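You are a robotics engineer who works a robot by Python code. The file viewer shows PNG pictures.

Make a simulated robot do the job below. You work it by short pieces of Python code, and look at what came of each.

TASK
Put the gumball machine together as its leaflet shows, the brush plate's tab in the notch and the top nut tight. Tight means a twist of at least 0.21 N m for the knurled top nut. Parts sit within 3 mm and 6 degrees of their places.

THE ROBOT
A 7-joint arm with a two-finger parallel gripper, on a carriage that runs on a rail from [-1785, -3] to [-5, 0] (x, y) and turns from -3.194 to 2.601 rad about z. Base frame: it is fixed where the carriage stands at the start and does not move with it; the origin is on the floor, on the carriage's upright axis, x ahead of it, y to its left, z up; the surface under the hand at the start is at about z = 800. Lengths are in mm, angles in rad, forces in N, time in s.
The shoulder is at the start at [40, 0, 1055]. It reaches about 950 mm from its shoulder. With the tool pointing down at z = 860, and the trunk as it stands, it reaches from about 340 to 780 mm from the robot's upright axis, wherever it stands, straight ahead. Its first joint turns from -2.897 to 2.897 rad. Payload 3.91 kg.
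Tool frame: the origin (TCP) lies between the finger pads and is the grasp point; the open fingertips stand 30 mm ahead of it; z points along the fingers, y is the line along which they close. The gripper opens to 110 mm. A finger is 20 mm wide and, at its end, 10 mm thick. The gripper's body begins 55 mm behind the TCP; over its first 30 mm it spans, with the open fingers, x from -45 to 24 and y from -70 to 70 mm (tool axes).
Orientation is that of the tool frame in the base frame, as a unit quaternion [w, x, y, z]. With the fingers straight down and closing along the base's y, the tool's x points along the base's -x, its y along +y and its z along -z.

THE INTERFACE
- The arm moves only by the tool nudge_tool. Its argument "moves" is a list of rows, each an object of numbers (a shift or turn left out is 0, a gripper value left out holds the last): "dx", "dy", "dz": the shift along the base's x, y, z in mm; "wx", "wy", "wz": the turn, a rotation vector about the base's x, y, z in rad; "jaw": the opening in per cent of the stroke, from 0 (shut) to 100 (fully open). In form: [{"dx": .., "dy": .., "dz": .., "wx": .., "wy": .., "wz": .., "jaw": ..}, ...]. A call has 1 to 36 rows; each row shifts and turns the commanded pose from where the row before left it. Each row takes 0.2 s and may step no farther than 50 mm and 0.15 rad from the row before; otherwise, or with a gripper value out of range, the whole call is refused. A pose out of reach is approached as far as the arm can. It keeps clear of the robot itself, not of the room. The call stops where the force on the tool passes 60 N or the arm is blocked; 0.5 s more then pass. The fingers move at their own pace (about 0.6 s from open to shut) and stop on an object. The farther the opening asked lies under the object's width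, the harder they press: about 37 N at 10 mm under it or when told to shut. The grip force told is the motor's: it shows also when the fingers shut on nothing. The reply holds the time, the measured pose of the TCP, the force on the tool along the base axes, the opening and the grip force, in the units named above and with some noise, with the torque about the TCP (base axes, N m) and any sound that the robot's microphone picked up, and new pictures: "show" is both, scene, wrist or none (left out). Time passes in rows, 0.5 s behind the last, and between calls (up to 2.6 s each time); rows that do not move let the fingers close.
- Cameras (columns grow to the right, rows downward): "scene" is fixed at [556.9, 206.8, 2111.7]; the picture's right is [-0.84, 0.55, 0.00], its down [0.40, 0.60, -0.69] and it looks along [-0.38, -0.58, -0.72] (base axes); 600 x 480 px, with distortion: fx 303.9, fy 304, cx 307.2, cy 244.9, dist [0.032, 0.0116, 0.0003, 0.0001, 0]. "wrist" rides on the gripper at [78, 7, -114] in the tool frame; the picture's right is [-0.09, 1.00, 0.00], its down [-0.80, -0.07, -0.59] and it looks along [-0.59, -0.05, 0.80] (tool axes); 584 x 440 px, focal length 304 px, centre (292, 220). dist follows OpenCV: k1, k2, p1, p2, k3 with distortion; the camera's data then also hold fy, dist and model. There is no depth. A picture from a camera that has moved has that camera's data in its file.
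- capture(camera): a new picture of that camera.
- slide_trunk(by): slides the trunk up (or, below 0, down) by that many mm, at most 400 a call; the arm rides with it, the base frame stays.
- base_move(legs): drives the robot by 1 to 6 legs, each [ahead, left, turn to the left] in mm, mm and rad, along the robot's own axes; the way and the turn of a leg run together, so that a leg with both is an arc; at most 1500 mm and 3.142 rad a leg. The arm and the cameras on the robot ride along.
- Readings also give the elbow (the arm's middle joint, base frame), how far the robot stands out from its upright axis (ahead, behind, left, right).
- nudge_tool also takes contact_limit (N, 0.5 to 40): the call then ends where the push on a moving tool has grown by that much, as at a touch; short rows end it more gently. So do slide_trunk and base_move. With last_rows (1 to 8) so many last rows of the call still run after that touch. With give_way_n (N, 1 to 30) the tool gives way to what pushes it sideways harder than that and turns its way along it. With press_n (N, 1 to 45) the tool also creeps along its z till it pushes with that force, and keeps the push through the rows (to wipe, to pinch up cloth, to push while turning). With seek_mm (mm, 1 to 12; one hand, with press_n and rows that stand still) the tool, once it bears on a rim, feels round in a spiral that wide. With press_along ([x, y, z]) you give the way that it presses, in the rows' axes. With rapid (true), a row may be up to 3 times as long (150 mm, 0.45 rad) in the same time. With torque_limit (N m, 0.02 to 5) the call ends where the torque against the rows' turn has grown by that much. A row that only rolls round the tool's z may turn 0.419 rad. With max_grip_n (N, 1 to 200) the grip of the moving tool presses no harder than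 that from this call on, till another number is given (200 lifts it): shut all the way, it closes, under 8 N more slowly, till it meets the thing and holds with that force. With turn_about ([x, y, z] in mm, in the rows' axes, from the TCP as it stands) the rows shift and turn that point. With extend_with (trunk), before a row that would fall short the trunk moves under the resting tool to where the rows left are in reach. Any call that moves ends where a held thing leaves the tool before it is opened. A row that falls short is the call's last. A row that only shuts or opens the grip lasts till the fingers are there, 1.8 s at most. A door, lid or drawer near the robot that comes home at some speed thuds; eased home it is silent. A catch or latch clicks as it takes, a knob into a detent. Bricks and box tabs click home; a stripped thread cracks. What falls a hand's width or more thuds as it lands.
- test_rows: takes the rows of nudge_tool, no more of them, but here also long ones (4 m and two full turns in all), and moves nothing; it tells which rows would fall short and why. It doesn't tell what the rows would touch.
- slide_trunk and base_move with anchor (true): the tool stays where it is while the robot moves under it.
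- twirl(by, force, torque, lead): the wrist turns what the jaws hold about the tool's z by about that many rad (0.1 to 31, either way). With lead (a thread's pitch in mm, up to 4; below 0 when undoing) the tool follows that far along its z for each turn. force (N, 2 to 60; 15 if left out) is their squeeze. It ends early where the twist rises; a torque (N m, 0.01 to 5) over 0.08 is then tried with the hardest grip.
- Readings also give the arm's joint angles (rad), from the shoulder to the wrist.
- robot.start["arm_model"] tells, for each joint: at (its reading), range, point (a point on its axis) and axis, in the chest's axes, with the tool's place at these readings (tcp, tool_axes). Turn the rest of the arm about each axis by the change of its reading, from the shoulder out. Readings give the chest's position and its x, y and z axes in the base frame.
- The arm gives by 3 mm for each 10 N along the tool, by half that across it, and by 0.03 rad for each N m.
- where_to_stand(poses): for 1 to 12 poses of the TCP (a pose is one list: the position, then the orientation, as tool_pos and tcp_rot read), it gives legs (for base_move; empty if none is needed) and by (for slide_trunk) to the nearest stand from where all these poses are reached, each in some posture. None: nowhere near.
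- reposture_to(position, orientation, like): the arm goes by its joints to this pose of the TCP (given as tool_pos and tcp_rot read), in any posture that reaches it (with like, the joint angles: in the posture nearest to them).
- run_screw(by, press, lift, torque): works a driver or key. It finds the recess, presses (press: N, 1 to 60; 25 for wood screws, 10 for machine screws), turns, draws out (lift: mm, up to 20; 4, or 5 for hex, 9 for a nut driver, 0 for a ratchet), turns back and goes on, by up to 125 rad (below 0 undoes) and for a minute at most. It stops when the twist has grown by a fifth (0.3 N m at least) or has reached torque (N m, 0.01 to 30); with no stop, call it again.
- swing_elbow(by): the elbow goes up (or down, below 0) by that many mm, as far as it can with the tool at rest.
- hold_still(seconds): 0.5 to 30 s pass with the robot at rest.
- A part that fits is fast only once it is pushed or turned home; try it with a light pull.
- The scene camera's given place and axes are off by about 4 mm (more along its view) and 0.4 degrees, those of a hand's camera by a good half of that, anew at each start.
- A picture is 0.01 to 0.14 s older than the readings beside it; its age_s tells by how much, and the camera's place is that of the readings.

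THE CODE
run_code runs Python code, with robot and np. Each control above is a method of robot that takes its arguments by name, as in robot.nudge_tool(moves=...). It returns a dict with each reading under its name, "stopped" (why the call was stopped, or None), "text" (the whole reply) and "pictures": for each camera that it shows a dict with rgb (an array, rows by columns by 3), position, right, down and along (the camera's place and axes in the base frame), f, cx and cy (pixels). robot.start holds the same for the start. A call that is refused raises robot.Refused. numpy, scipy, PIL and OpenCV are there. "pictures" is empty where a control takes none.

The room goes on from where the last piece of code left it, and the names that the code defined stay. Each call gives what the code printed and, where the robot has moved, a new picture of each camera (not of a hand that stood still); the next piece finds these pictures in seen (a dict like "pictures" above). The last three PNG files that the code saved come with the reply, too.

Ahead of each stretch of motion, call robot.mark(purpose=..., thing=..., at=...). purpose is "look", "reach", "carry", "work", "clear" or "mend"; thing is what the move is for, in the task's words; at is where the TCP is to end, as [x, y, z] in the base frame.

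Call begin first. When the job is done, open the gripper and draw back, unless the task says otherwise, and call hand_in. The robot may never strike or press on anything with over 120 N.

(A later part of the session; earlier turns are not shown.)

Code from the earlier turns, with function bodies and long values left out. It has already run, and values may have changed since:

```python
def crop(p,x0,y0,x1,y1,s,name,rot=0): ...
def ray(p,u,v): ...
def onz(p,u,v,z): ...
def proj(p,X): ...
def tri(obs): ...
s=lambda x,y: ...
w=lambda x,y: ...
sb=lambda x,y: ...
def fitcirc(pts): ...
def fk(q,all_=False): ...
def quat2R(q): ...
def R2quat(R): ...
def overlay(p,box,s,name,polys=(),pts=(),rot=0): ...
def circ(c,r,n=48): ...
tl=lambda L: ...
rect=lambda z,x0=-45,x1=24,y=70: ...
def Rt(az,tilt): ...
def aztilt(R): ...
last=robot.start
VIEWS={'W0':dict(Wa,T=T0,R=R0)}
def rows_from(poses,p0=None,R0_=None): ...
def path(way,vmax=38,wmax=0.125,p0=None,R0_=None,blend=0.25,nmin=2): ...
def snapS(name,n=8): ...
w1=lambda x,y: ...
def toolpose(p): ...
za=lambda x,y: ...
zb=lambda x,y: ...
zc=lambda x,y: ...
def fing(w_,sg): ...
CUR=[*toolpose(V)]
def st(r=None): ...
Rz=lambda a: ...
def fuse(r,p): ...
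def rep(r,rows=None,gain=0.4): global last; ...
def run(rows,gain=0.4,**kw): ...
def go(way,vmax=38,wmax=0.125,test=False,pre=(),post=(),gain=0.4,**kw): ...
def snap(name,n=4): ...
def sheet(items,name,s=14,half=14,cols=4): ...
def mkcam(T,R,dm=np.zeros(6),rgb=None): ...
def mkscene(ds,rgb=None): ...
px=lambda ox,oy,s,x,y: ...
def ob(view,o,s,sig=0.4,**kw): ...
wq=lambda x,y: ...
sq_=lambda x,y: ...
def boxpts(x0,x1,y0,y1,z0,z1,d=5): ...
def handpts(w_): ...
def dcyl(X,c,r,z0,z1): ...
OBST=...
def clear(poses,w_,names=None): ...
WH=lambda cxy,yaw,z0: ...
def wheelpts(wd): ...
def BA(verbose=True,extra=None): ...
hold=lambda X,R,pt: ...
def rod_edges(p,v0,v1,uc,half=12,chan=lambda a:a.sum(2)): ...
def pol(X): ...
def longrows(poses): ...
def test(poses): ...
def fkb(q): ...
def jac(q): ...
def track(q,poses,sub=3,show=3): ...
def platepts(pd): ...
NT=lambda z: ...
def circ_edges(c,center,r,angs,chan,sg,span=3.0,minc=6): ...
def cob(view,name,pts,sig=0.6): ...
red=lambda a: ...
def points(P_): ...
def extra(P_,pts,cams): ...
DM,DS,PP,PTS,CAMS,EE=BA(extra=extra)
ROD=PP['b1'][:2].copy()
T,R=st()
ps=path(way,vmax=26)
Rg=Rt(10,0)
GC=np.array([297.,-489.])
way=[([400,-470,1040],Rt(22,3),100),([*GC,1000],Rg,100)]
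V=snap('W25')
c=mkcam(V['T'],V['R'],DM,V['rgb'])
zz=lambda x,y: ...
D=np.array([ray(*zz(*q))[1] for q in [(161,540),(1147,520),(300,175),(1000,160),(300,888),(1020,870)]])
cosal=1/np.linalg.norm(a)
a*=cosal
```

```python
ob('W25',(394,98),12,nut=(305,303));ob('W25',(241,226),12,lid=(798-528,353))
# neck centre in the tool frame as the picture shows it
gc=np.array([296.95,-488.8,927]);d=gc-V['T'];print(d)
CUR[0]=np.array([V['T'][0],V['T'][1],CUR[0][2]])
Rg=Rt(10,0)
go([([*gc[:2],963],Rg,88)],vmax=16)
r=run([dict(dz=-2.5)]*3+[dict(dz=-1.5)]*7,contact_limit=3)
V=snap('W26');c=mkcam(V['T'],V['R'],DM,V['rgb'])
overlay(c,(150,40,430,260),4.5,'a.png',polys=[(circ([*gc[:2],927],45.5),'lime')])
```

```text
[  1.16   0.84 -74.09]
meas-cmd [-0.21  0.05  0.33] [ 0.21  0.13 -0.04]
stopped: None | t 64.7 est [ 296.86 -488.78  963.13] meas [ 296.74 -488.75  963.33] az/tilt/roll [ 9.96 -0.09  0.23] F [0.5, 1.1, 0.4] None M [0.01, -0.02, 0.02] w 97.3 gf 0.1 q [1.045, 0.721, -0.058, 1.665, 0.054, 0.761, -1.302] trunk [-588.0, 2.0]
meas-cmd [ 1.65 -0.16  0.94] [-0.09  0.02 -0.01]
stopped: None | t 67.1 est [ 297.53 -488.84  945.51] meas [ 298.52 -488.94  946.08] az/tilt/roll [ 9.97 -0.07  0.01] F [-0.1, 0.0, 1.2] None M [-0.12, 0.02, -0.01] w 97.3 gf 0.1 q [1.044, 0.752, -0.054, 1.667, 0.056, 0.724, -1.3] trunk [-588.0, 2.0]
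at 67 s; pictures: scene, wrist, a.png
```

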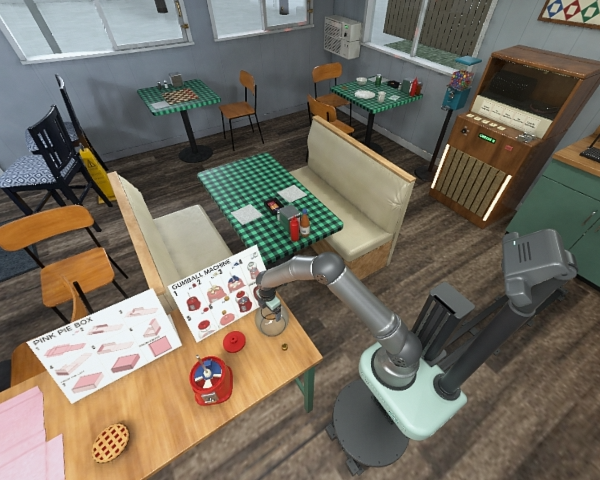

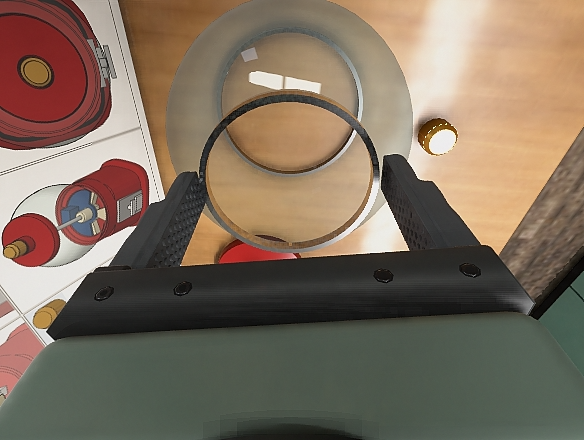

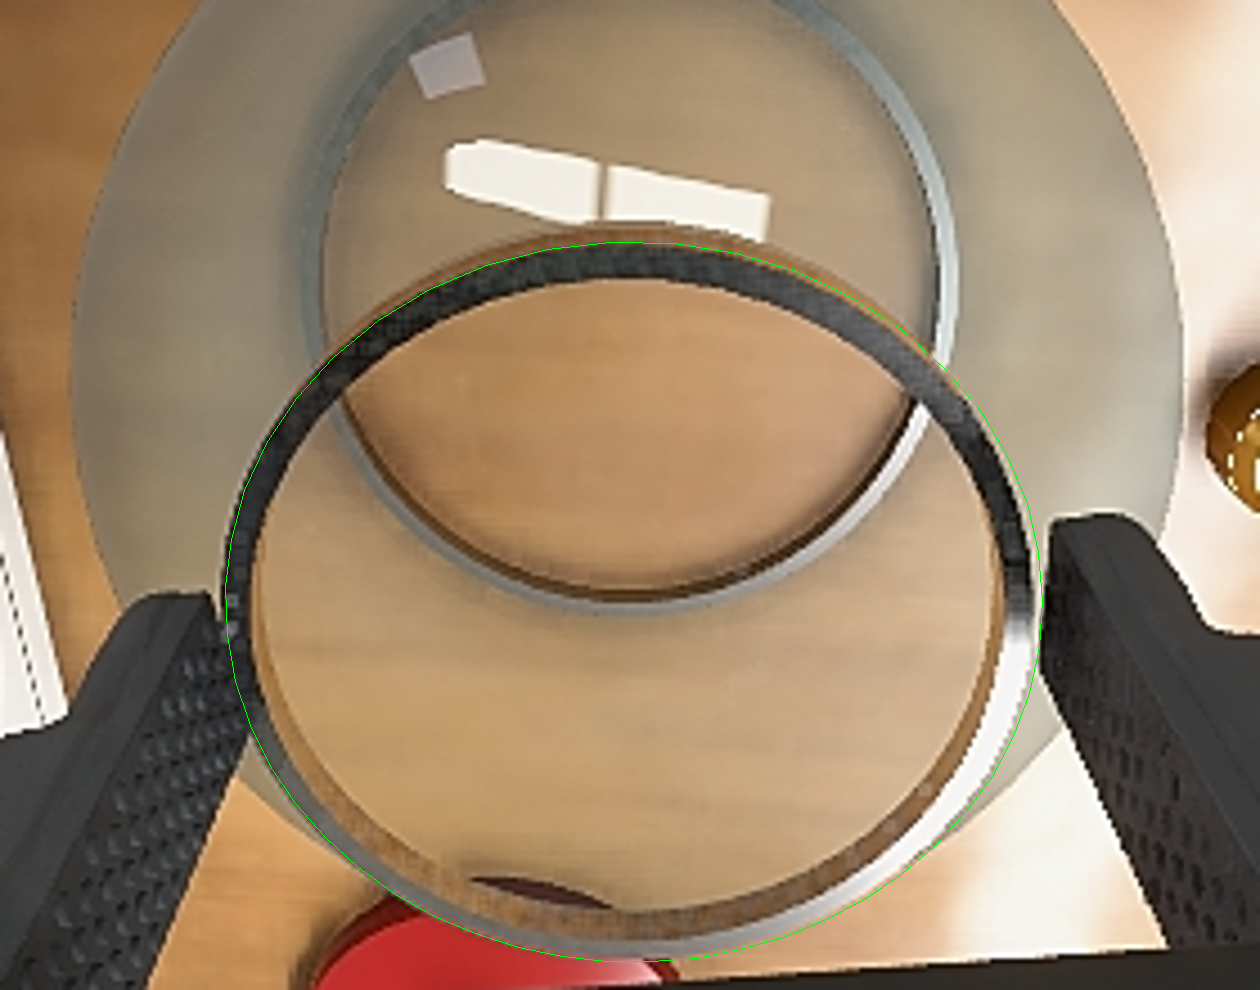

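```python
d=-0.4*Rg[:,1]
run([dict(dx=d[0],dy=d[1],dz=3),dict(jaw=75),dict(),dict()])
V=snap('W27');c=mkcam(V['T'],V['R'],DM,V['rgb'])
overlay(c,(150,10,430,260),4.5,'a.png',polys=[(circ([*gc[:2],927],45.5),'lime'),(circ([*gc[:2],800.4],60.3),'yellow')])
```

```text
meas-cmd [ 1.26  0.76 -0.04] [-0.   -0.03 -0.07]
stopped: None | t 68.1 est [ 298.1  -488.93  948.5 ] meas [ 298.86 -488.48  948.47] az/tilt/roll [ 9.91 -0.02  0.05] F [-0.1, -1.1, 2.4] [-0.03, -1.2, 1.45] M [0.0, 0.0, -0.03] w 88.2 gf 19.2 q [1.045, 0.747, -0.054, 1.667, 0.056, 0.73, -1.3] trunk [-588.0, 2.0]
at 68 s; pictures: scene, wrist, a.png
```

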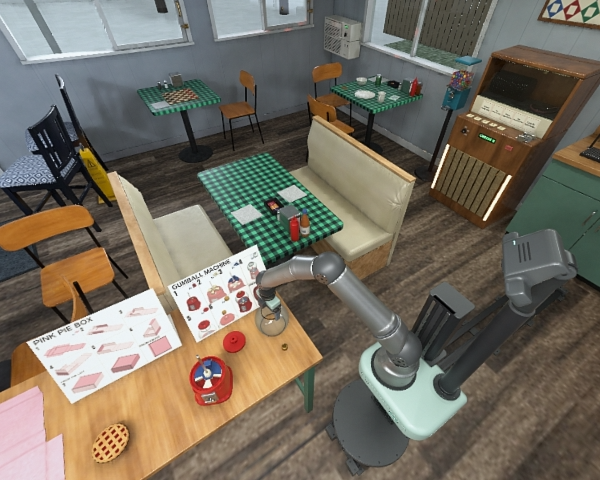

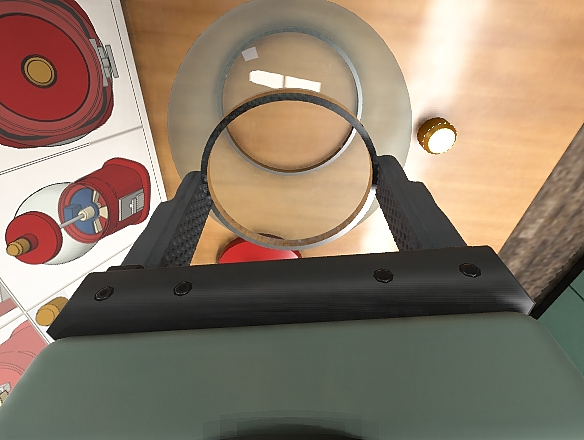

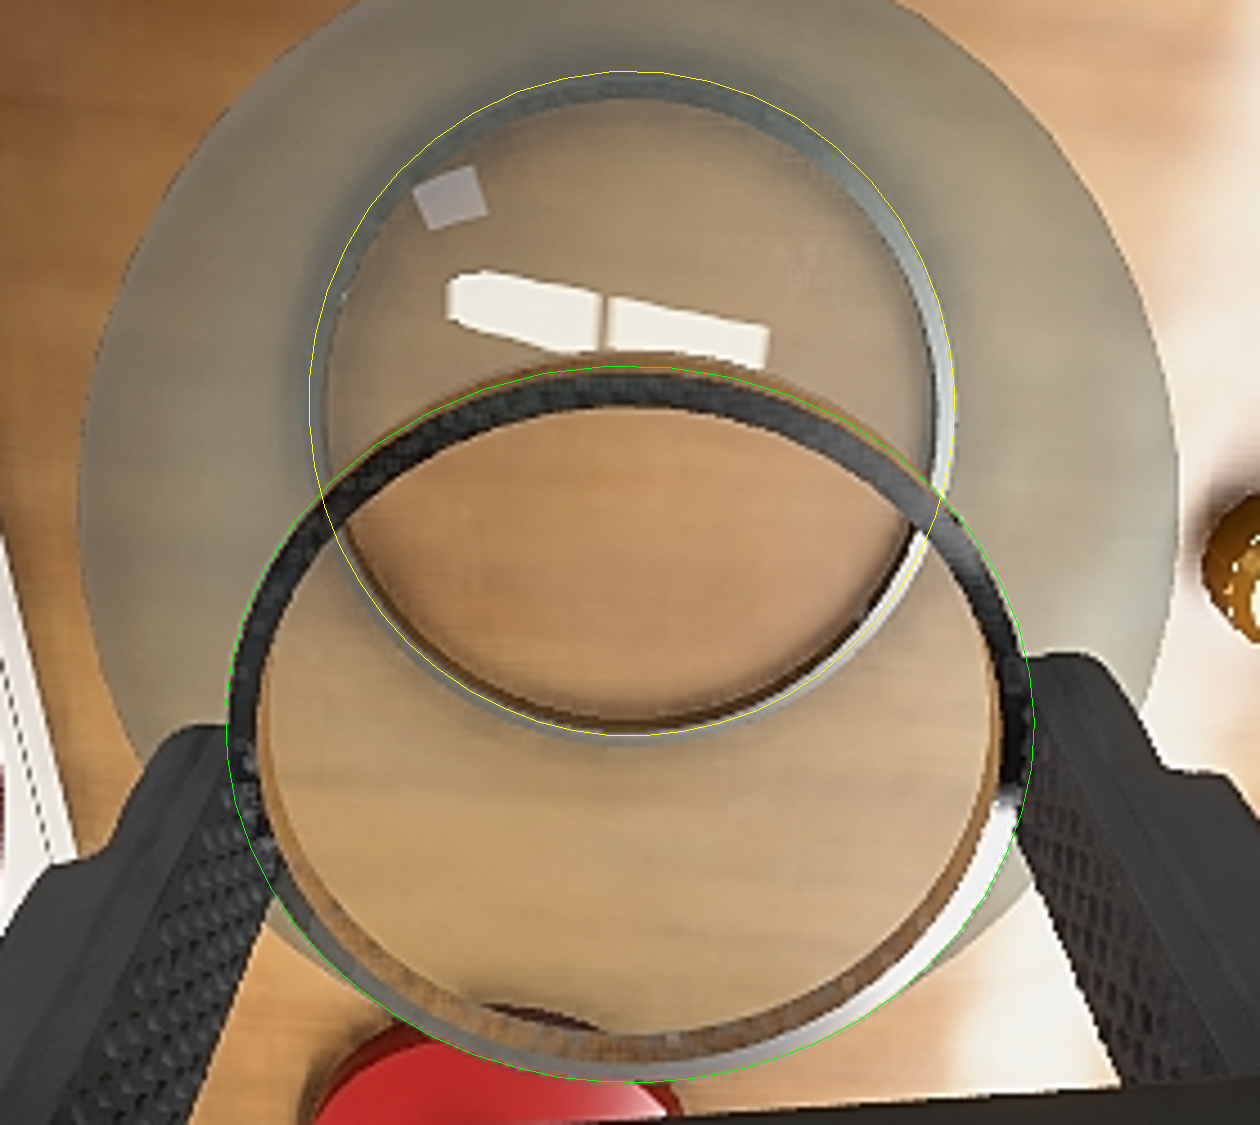

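```python
robot.mark(purpose='carry',thing='globe',at=[*ROD,1066])
run([dict(jaw=72),dict(),dict(dz=4),dict(dz=9),dict(dz=12),dict(dz=10),dict(dz=5),dict(),dict()])
V=snap('W28');ct=mkcam(np.zeros(3),np.eye(3),DM,V['rgb'])
overlay(ct,(150,10,430,260),4.5,'a.png',polys=[(circ([0.8,0,21.5],45.5),'lime'),(circ([0.8,0,148.1],60.3),'yellow')])
d=np.abs(V['rgb'].astype(int)-VIEWS['W27']['rgb'].astype(int)).astype(np.uint8)
```

```text
meas-cmd [-0.15  0.91 -0.36] [ 0.    0.01 -0.01]
stopped: None | t 70.1 est [ 298.04 -488.57  988.35] meas [ 297.95 -488.02  988.14] az/tilt/roll [ 9.94 -0.04  0.06] F [0.3, 0.6, -2.1] [0.08, 0.06, -2.1] M [0.0, 0.01, 0.03] w 87.9 gf 36.7 q [1.042, 0.677, -0.058, 1.662, 0.051, 0.805, -1.295] trunk [-588.0, 2.0]
at 70 s; pictures: scene, wrist, a.png
```

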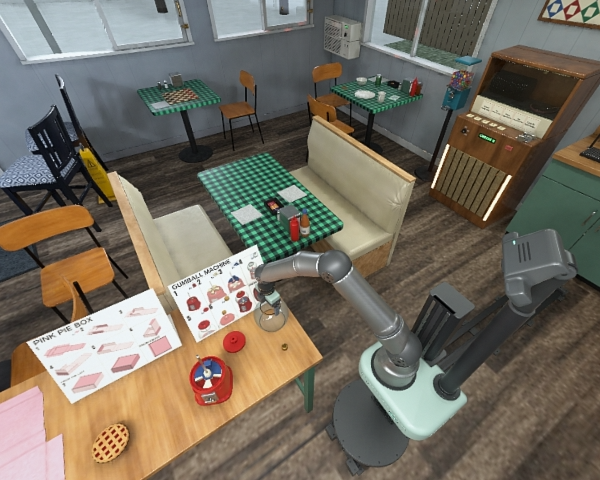

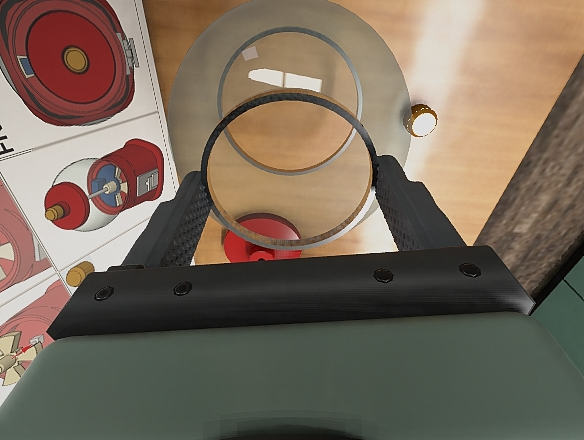

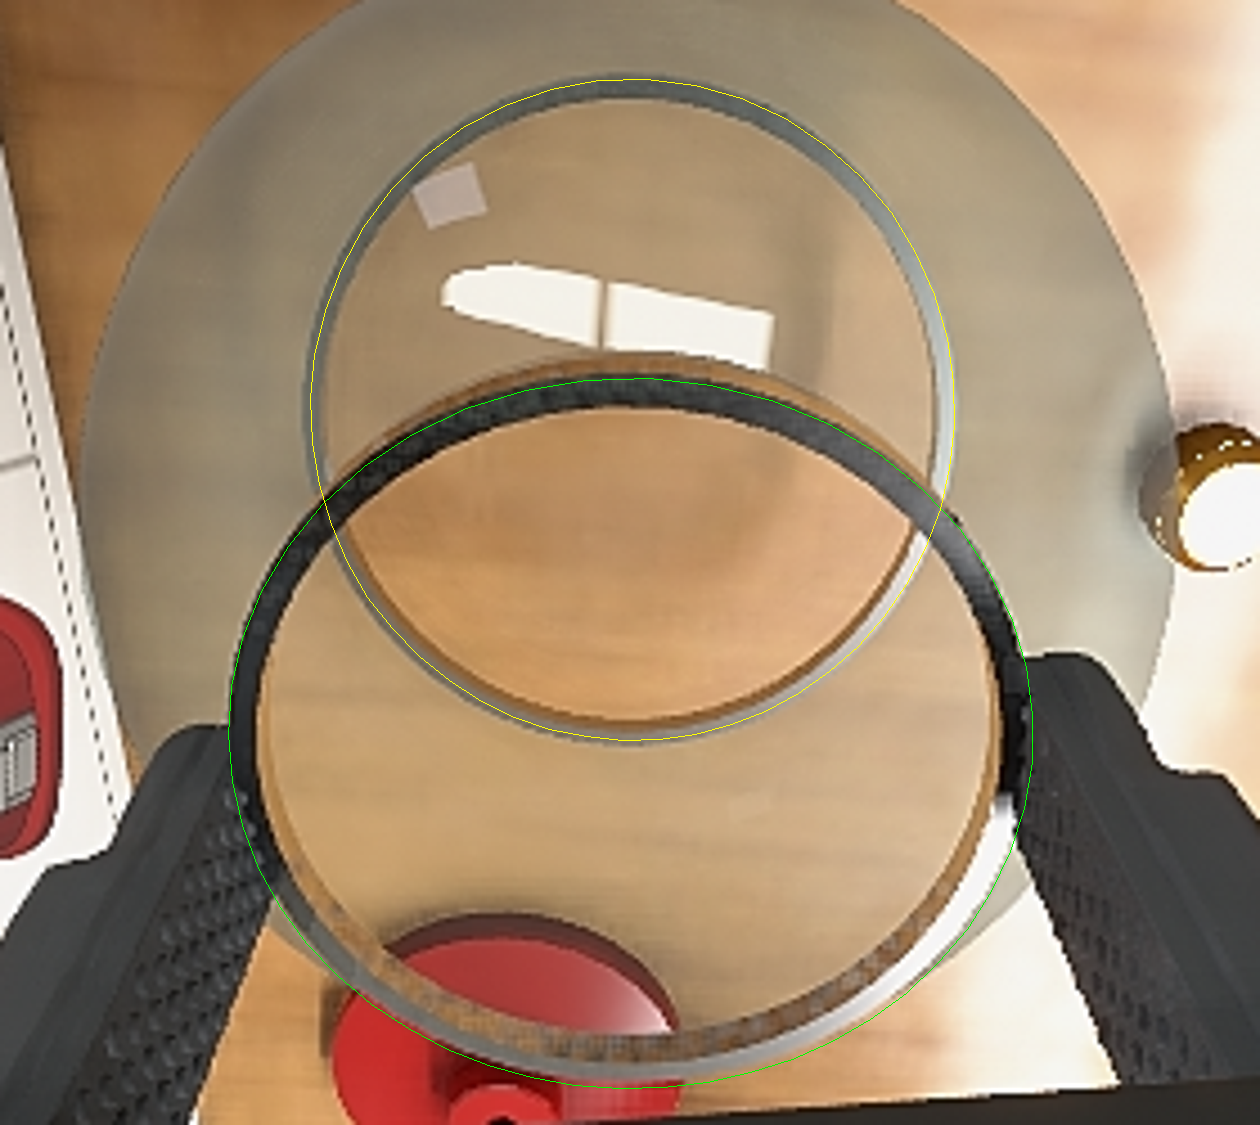

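```python
gb_tool=np.array([1.4,-0.2,148.0])
Rg2=Rt(0,0)
way=[hold([380,-440,1020],Rt(6,0),gb_tool),hold([480,-365,1100],Rg2,gb_tool),hold([545,-345,1100],Rg2,gb_tool),hold([593,-359,1098],Rg2,gb_tool),hold([606,-368,1065],Rg2,gb_tool),hold([*ROD,995],Rg2,gb_tool),hold([*ROD,940],Rg2,gb_tool)]
prof=np.array([(58,0),(58,7)]+[(np.sqrt(76.5**2-(z-60)**2),z) for z in range(10,120,3)]+[(43.5,120),(43.5,127)])
ps=path(way,vmax=30)
def gclear(ps):
    out=[]
    for a,b in zip(ps[:-1],ps[1:]):
        for f in np.linspace(0,1,5):
            X=(1-f)*(a[0]+a[1]@gb_tool)+f*(b[0]+b[1]@gb_tool);d=np.linalg.norm(X[:2]-ROD)
            out.append(np.hypot(np.maximum(np.abs(prof[:,0]-d)-6,0),np.maximum(prof[:,1]+X[2]-1081.3,0)).min())
    return np.round(min(out),1)
print(len(ps),gclear(ps));go(way,vmax=30,test=True)
Q=track(last['joint angles'],ps,show=0);print(Q[:,3].min())
```

```text
23 12.6
23 every row is in reach
0.5898283294720023
at 70 s; pictures: scene, wrist
```

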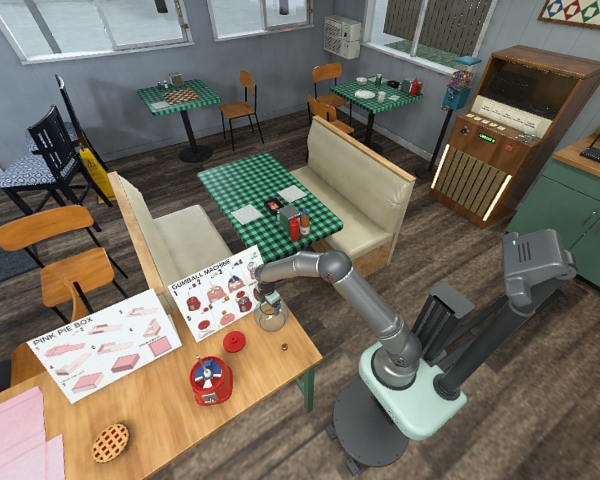

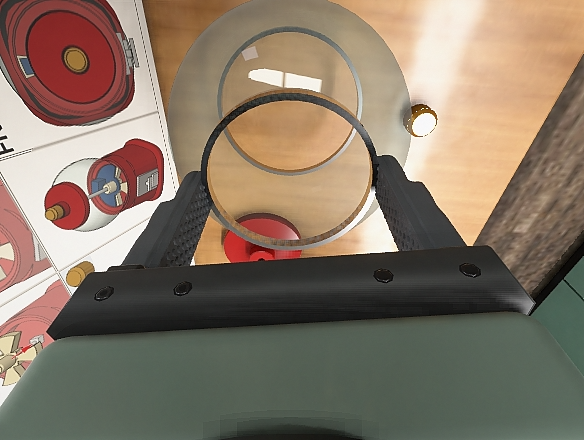

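```python
p1=path(way[:4],vmax=34);p2=path(way[4:],vmax=24,p0=way[3][0],R0_=way[3][1])
run(rows_from(p1+p2))
V=snap('W29');c=mkcam(V['T'],V['R'],DM,V['rgb'])
overlay(c,(180,10,400,240),5.4,'a.png',polys=[(circ([*ROD,925],66.26),'yellow'),(np.array([[*ROD,935],[*ROD,1081.3]]),'red')])
print(V['T']+V['R']@gb_tool)
```

```text
meas-cmd [-0.52  0.79 -1.21] [-0.06  0.2  -0.08]
stopped: None | t 75.6 est [ 628.73 -380.51 1087.52] meas [ 628.42 -380.04 1086.79] az/tilt/roll [-0.08 -0.2  -0.06] F [0.3, -0.1, -2.1] None M [0.0, -0.02, -0.02] w 87.8 gf 35.2 q [0.562, 1.0, -0.028, 0.742, 0.019, 1.401, -0.579] trunk [-588.0, 2.0]
[ 626.5 -380.4  938.8]
at 76 s; pictures: scene, wrist, a.png
```

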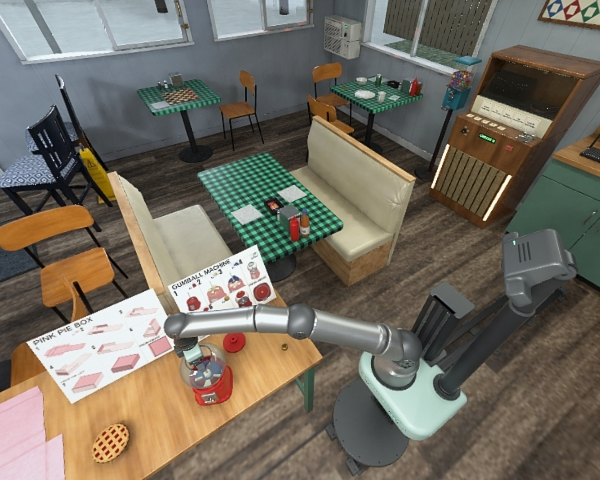

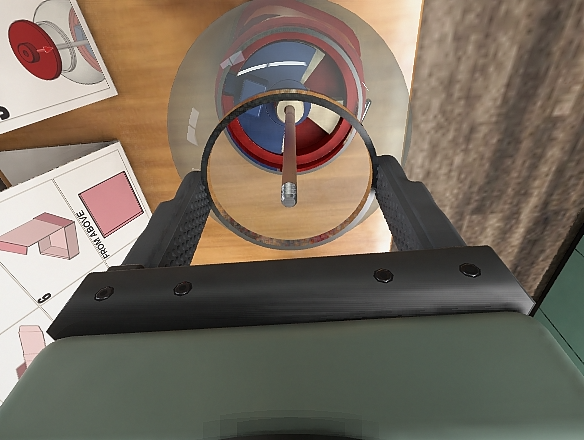

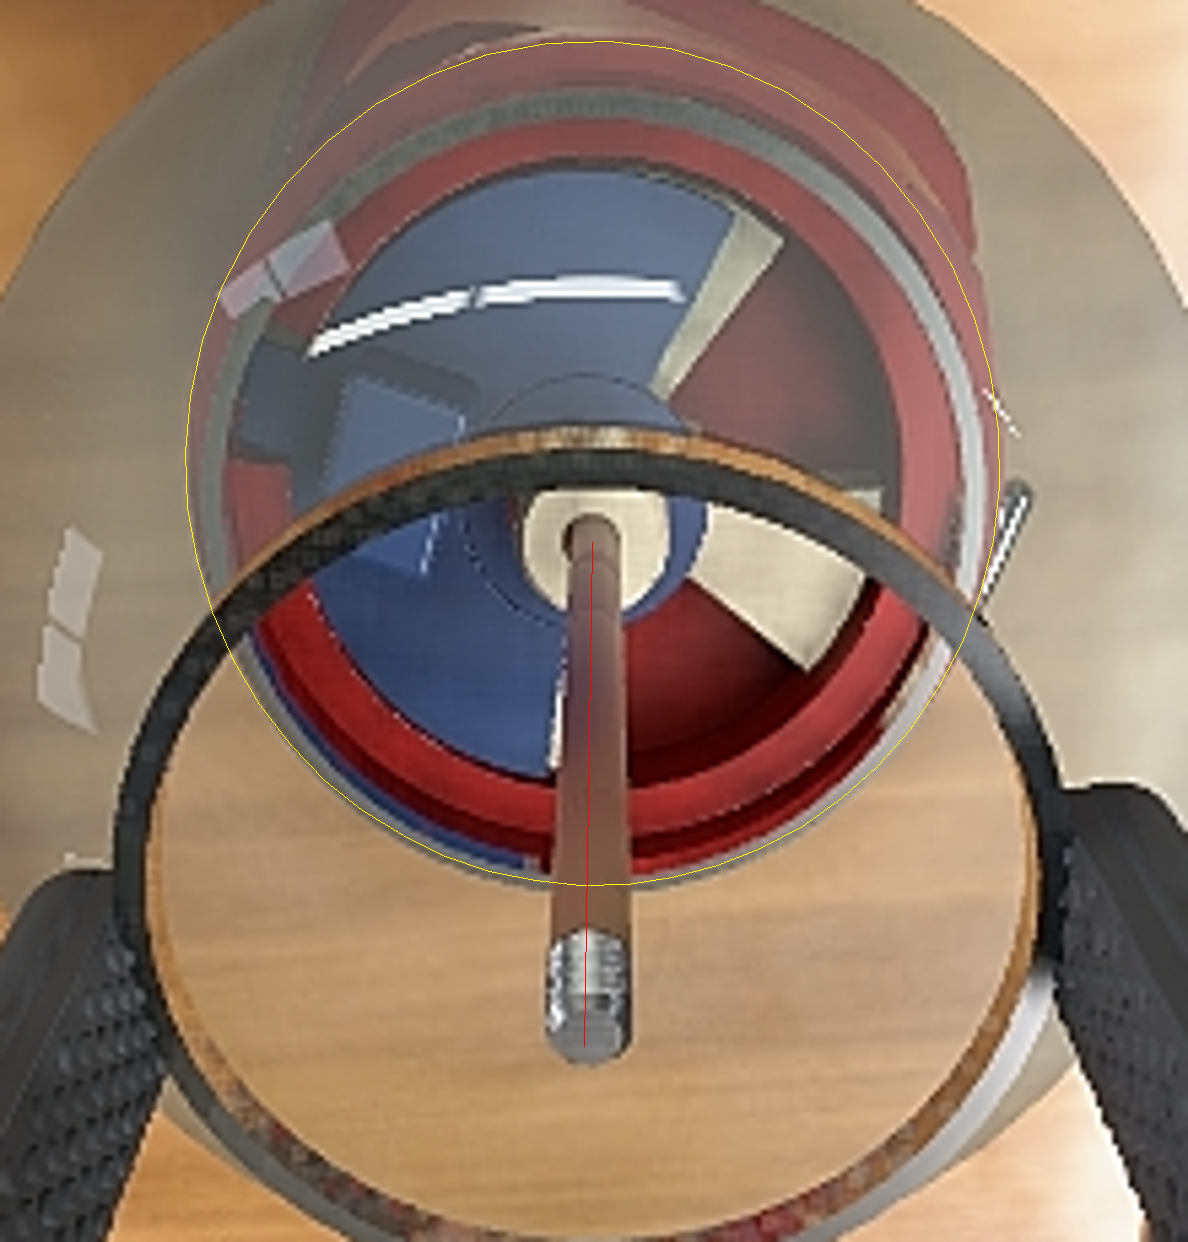

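```python
zz=lambda x,y:(c,*px(180,10,5.4,x,y))
zf=(V['T']+V['R']@gb_tool)[2]
for dz in (5,7): print('foot',dz,fitcirc([onz(*zz(*q),zf+dz) for q in [(590,88),(200,470),(985,480),(590,893),(330,190),(860,190),(880,760),(300,755)]]))
print('well',fitcirc([onz(*zz(*q),917.8) for q in [(590,155),(900,480),(640,784),(290,480),(420,207),(800,245),(800,715),(380,705)]]))
print('hub',onz(*zz(591,540),935.7),'tip',onz(*zz(588,1040),1081.3))
print('neck',fitcirc([onz(*zz(*q),zf+126.6) for q in [(590,449),(115,880),(1062,830),(300,545),(900,545),(200,1130),(960,1150)]]))
```

```text
foot 5 (array([ 625.26, -380.75]), np.float64(59.9), 0.29)
foot 7 (array([ 624.67, -380.68]), np.float64(59.44), 0.28)
well (array([ 627.03, -380.95]), np.float64(51.1), 0.53)
hub [ 626.85 -381.26  935.7 ] tip [ 626.92 -380.63 1081.3 ]
neck (array([ 627.09, -380.46]), np.float64(45.15), 0.42)
at 76 s; pictures: none, as the robot has not moved
```

```python
rows=[dict(dx=1.0,dy=-0.2,dz=-3),dict(dx=0.5,dy=-0.15,dz=-4),dict(dz=-4)]+[dict(dz=-2)]*9
r=run(rows,contact_limit=5)
V=snap('W30');c=mkcam(V['T'],V['R'],DM,V['rgb']);print('foot',V['T']+V['R']@gb_tool)
crop(V,180,10,400,260,5,'a.png')
```

```text
stopped: stopped in row 11: the force on the tool changed by as much as was asked; the commanded pose now lies on the row's line, as far along as the tool got | t 78.3 est [ 631.31 -381.09 1065.99] meas [ 631.31 -381.09 1065.99] az/tilt/roll [-0.05 -0.21 -0.16] F [0.2, -0.2, -3.2] None M [0.0, -0.05, -0.01] w 87.8 gf 36.0 q [0.56, 1.021, -0.028, 0.761, 0.019, 1.361, -0.578] trunk [-588.0, 2.0]
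foot [ 629.38 -381.71  918.  ]
at 78 s; pictures: scene, wrist, a.png
```

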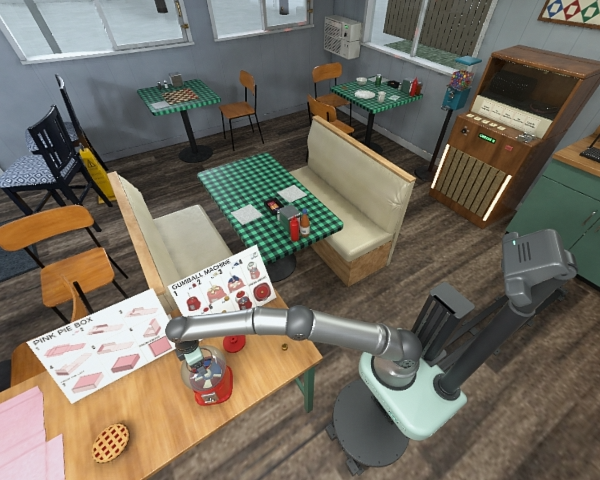

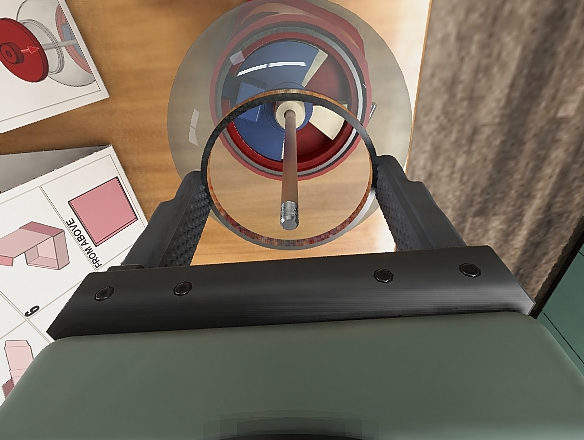

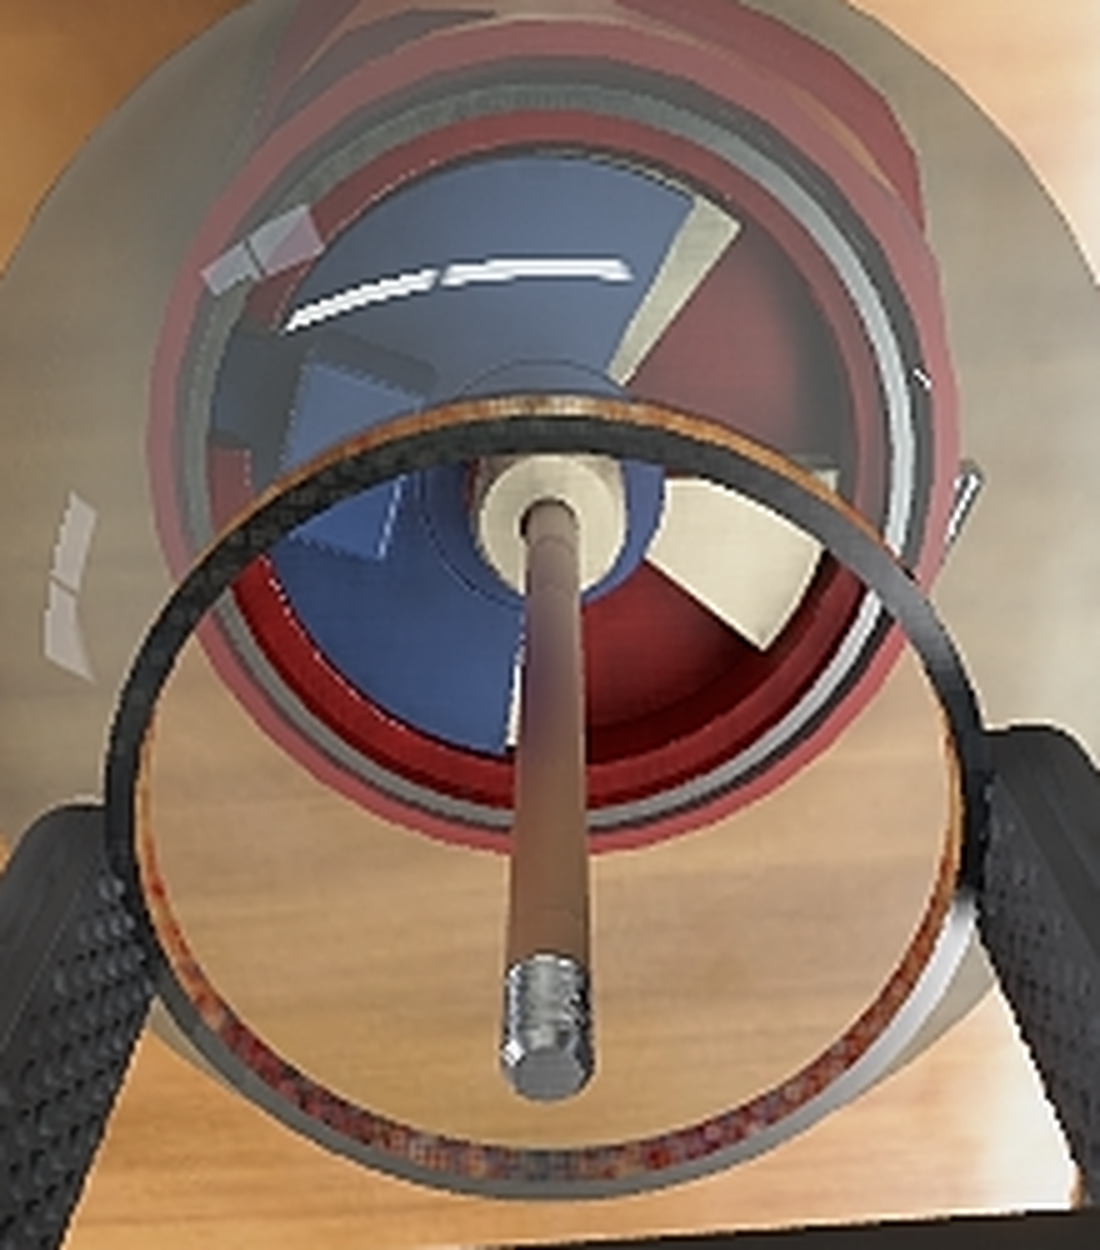

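```python
run([dict(dx=-0.8,dy=0.7,dz=0),dict(dz=-1.0)],gain=0.5)
T,R=st()
LID=np.array([485.4,-510.1])
Rl=Rt(0,0)
way=[(T+[0,0,26],R,100),(T+[-70,-12,52],R)]
robot.mark(purpose='clear',thing='globe',at=list(way[-1][0]))
OBST['globe']=lambda X:np.minimum(np.maximum(np.linalg.norm(X-[*ROD,978],axis=1)-78,X[:,2]-1036),dcyl(X,ROD,46,1000,1045))
clear(path(way,vmax=26),110,['globe','rod'])
go(way,vmax=26,pre=[dict(jaw=96)])
V=snap('W31');c=mkcam(V['T'],V['R'],DM,V['rgb'])
overlay(c,(190,50,420,262),5,'a.png',polys=[(circ([*ROD,1044.6],45.3),'lime'),(np.array([[*ROD,935],[*ROD,1081.3]]),'red')])
```

```text
meas-cmd [-0.61  0.19  0.76] [ 0.1  -0.24 -0.11]
stopped: None | t 78.9 est [ 630.21 -380.29 1065.37] meas [ 629.91 -380.2  1065.75] az/tilt/roll [-0.16  0.03 -0.06] F [-0.4, -0.8, 1.5] None M [0.08, -0.15, -0.04] w 87.8 gf 36.2 q [0.562, 1.011, -0.026, 0.78, 0.021, 1.349, -0.579] trunk [-588.0, 2.0]
{'globe': (8.3, 0), 'rod': (48.7, 0)}
meas-cmd [-0.86  0.28 -0.71] [ 0.09 -0.22 -0.03]
stopped: None | t 81.0 est [ 559.86 -392.18 1117.08] meas [ 559.34 -392.01 1116.66] az/tilt/roll [-0.14  0.13 -0.02] F [-0.6, 0.4, -0.5] None M [0.01, 0.01, 0.03] w 109.7 gf 0.0 q [0.632, 0.782, -0.028, 1.073, 0.023, 1.285, -0.658] trunk [-588.0, 2.0]
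at 81 s; pictures: scene, wrist, a.png
```

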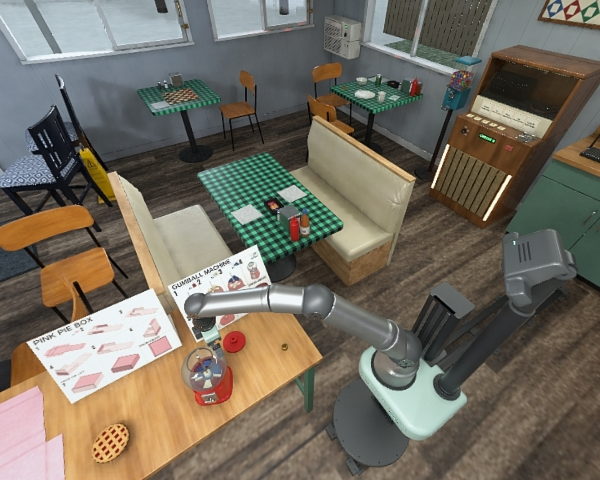

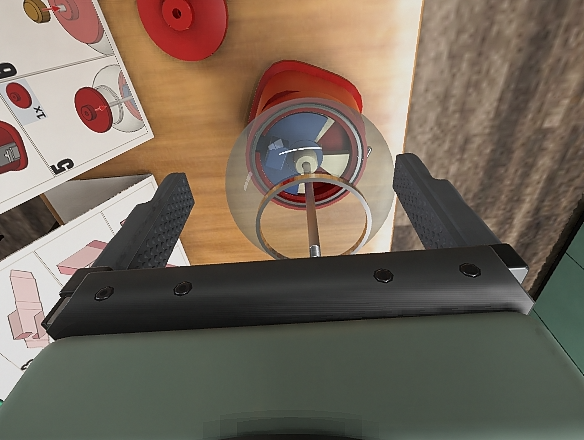

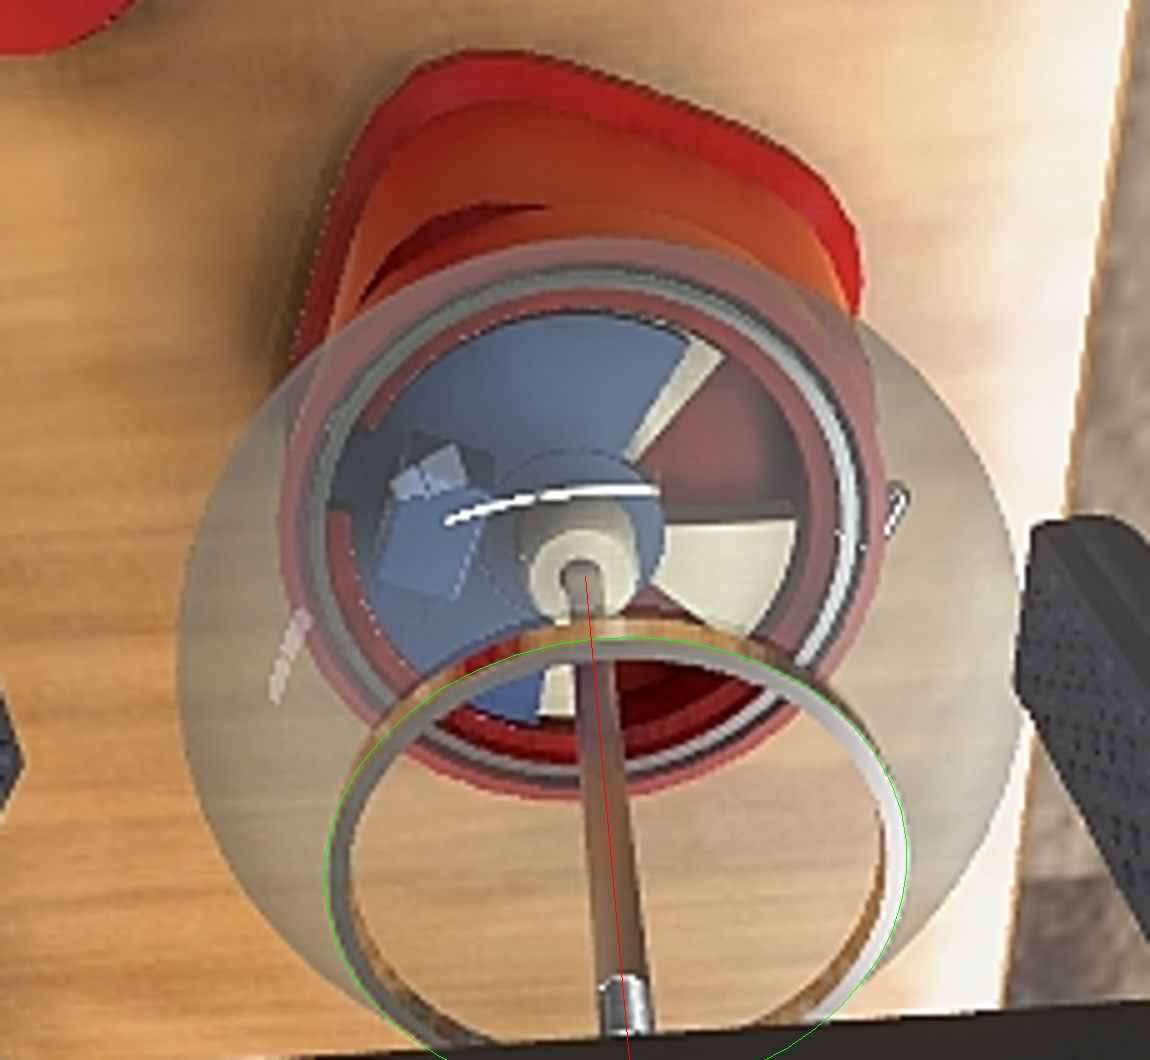

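```python
robot.mark(purpose='reach',thing='lid',at=[*LID,851])
way=[([500,-470,1050],Rl,56),([*LID,960],Rl),([*LID,888],Rl)]
clear(path(way),90,['globe','rod','base','lid'])
go(way,vmax=36)
V=snap('W32');c=mkcam(V['T'],V['R'],DM,V['rgb'])
overlay(c,(195,50,385,230),6.5,'a.png',polys=[(circ([*LID,831.1],16),'lime'),(circ([*LID,800.4],50),'yellow')],pts=[([*LID,831.1],'lime')])
```

```text
{'globe': (38.0, 1), 'rod': (65.2, 0), 'base': (55.9, 8), 'lid': (27.0, 8)}
meas-cmd [-1.87 -0.74 -0.77] [-0.04 -0.15 -0.15]
stopped: None | t 83.4 est [ 484.65 -510.4   887.69] meas [ 483.53 -510.84  887.23] az/tilt/roll [-0.15  0.15 -0.04] F [0.5, 0.2, 0.9] None M [0.02, -0.01, 0.01] w 61.3 gf 0.2 q [0.841, 1.138, -0.03, 1.047, 0.033, 0.956, -0.871] trunk [-588.0, 2.0]
at 83 s; pictures: scene, wrist, a.png
```

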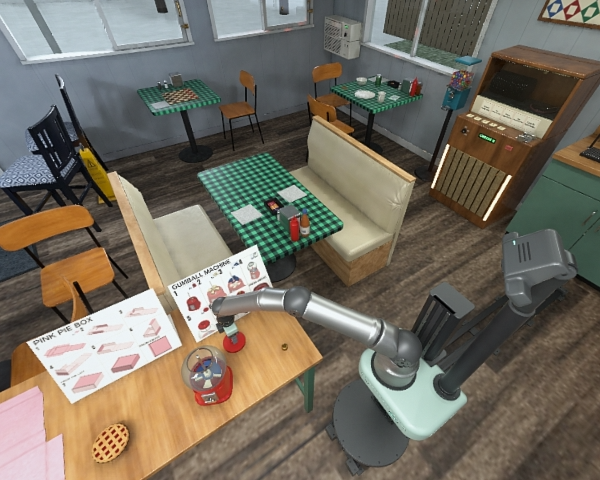

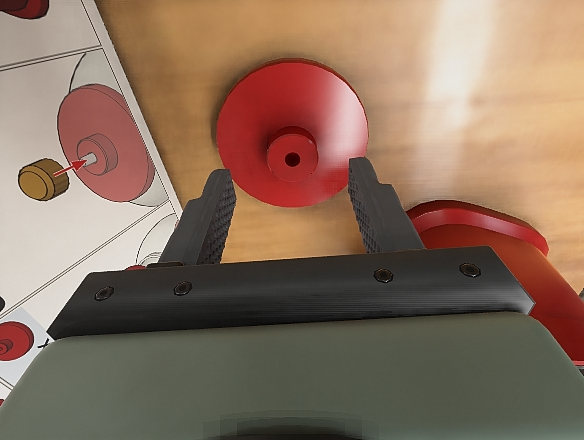

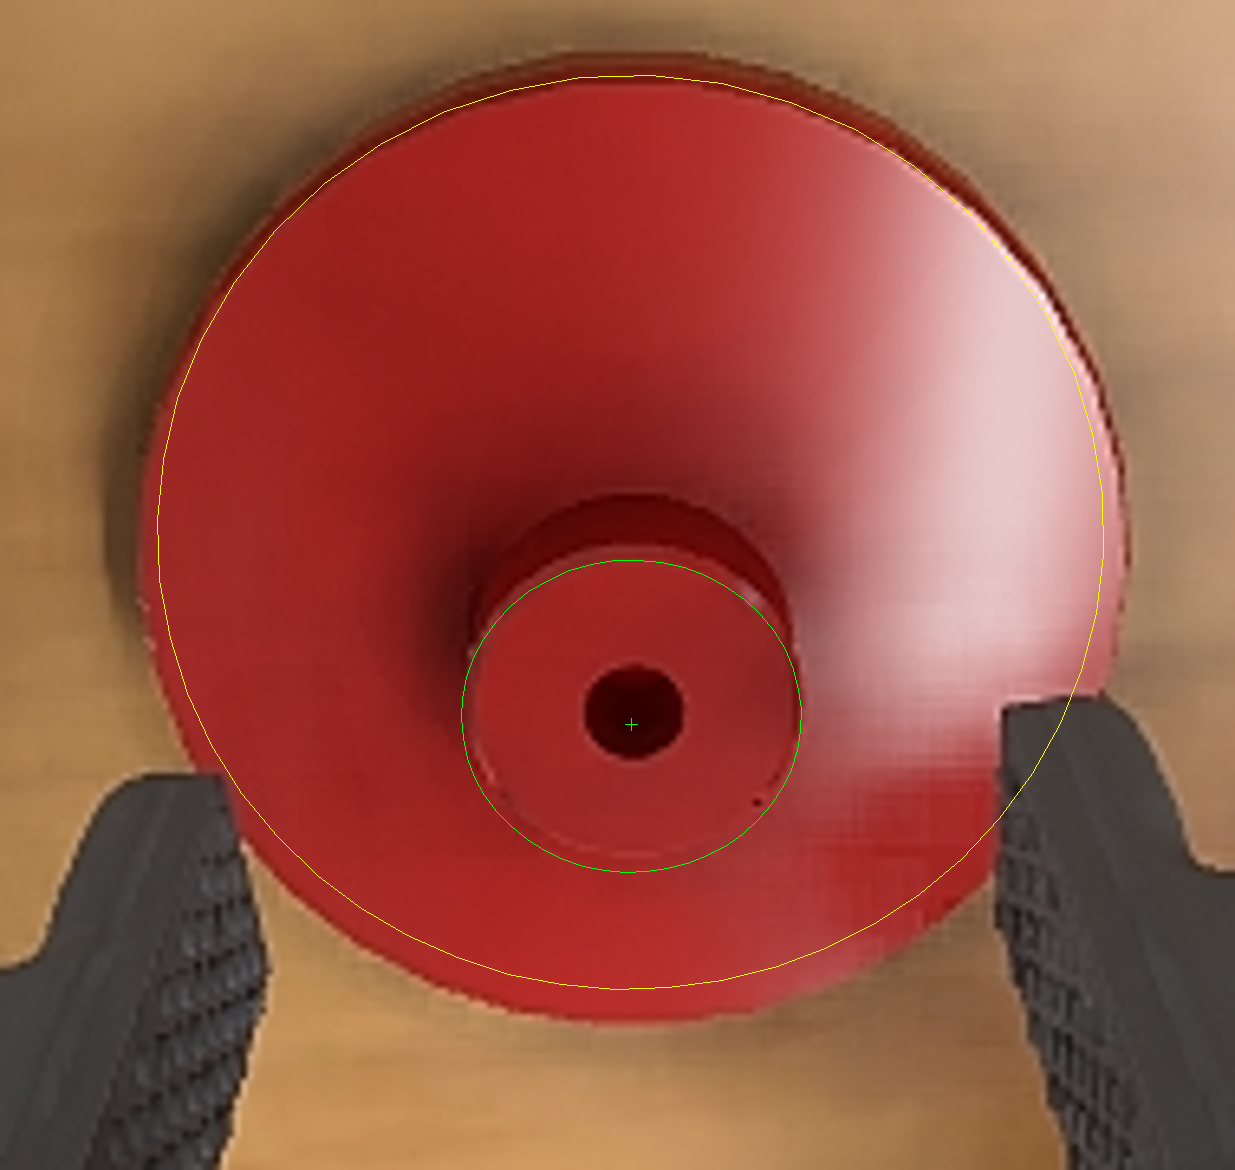

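```python
ob('W32',(195,50),6.5,lid=(634,712))
zz=lambda x,y:(c,*px(195,50,6.5,x,y))
h=onz(*zz(634,712),831.1);d=h-V['T'];print(h,d,fitcirc([onz(*zz(*q),831.1) for q in [(634,663),(684,712),(634,760),(584,712)]]))
print('knob base',[np.linalg.norm(onz(*zz(634,493),z)[:2]-h[:2]) for z in (816,818,820)],fitcirc([onz(*zz(*q),830.5) for q in [(634,545),(800,705),(634,860),(468,705)]]))
T,R=st();Tl=np.array([T[0]+d[0],T[1]+d[1],850.0])
go([(Tl+[0,0,16],Rl,44),(Tl,Rl,44)],vmax=15,post=[dict(),dict(jaw=16),dict()])
V=snap('W33');ct=mkcam(np.zeros(3),np.eye(3),DM,V['rgb'])
overlay(ct,(185,65,395,262),6,'a.png',polys=[(circ([0,0,18.9],15.5),'lime'),(circ([0,0,49.6],51),'yellow')],pts=[([0,0,18.9],'lime')])
```

```text
[ 484.17 -509.74  831.1 ] [  0.64   1.11 -56.13] (array([ 484.2 , -509.74]), np.float64(4.82), 0.12)
knob base [np.float64(15.489809890220084), np.float64(16.195981124496452), np.float64(16.902156190907313)] (array([ 484.32, -509.74]), np.float64(15.83), 0.22)
meas-cmd [0.83 0.09 0.59] [-0.01 -0.08  0.34]
stopped: None | t 85.2 est [ 485.62 -509.25  850.24] meas [ 486.12 -509.2   850.59] az/tilt/roll [ 0.34  0.08 -0.01] F [-0.2, -0.2, 0.6] [0.11, -0.14, 0.28] M [0.07, -0.07, -0.04] w 30.5 gf 37.4 q [0.84, 1.204, -0.026, 1.021, 0.031, 0.916, -0.874] trunk [-588.0, 2.0]
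at 85 s; pictures: scene, wrist, a.png
```

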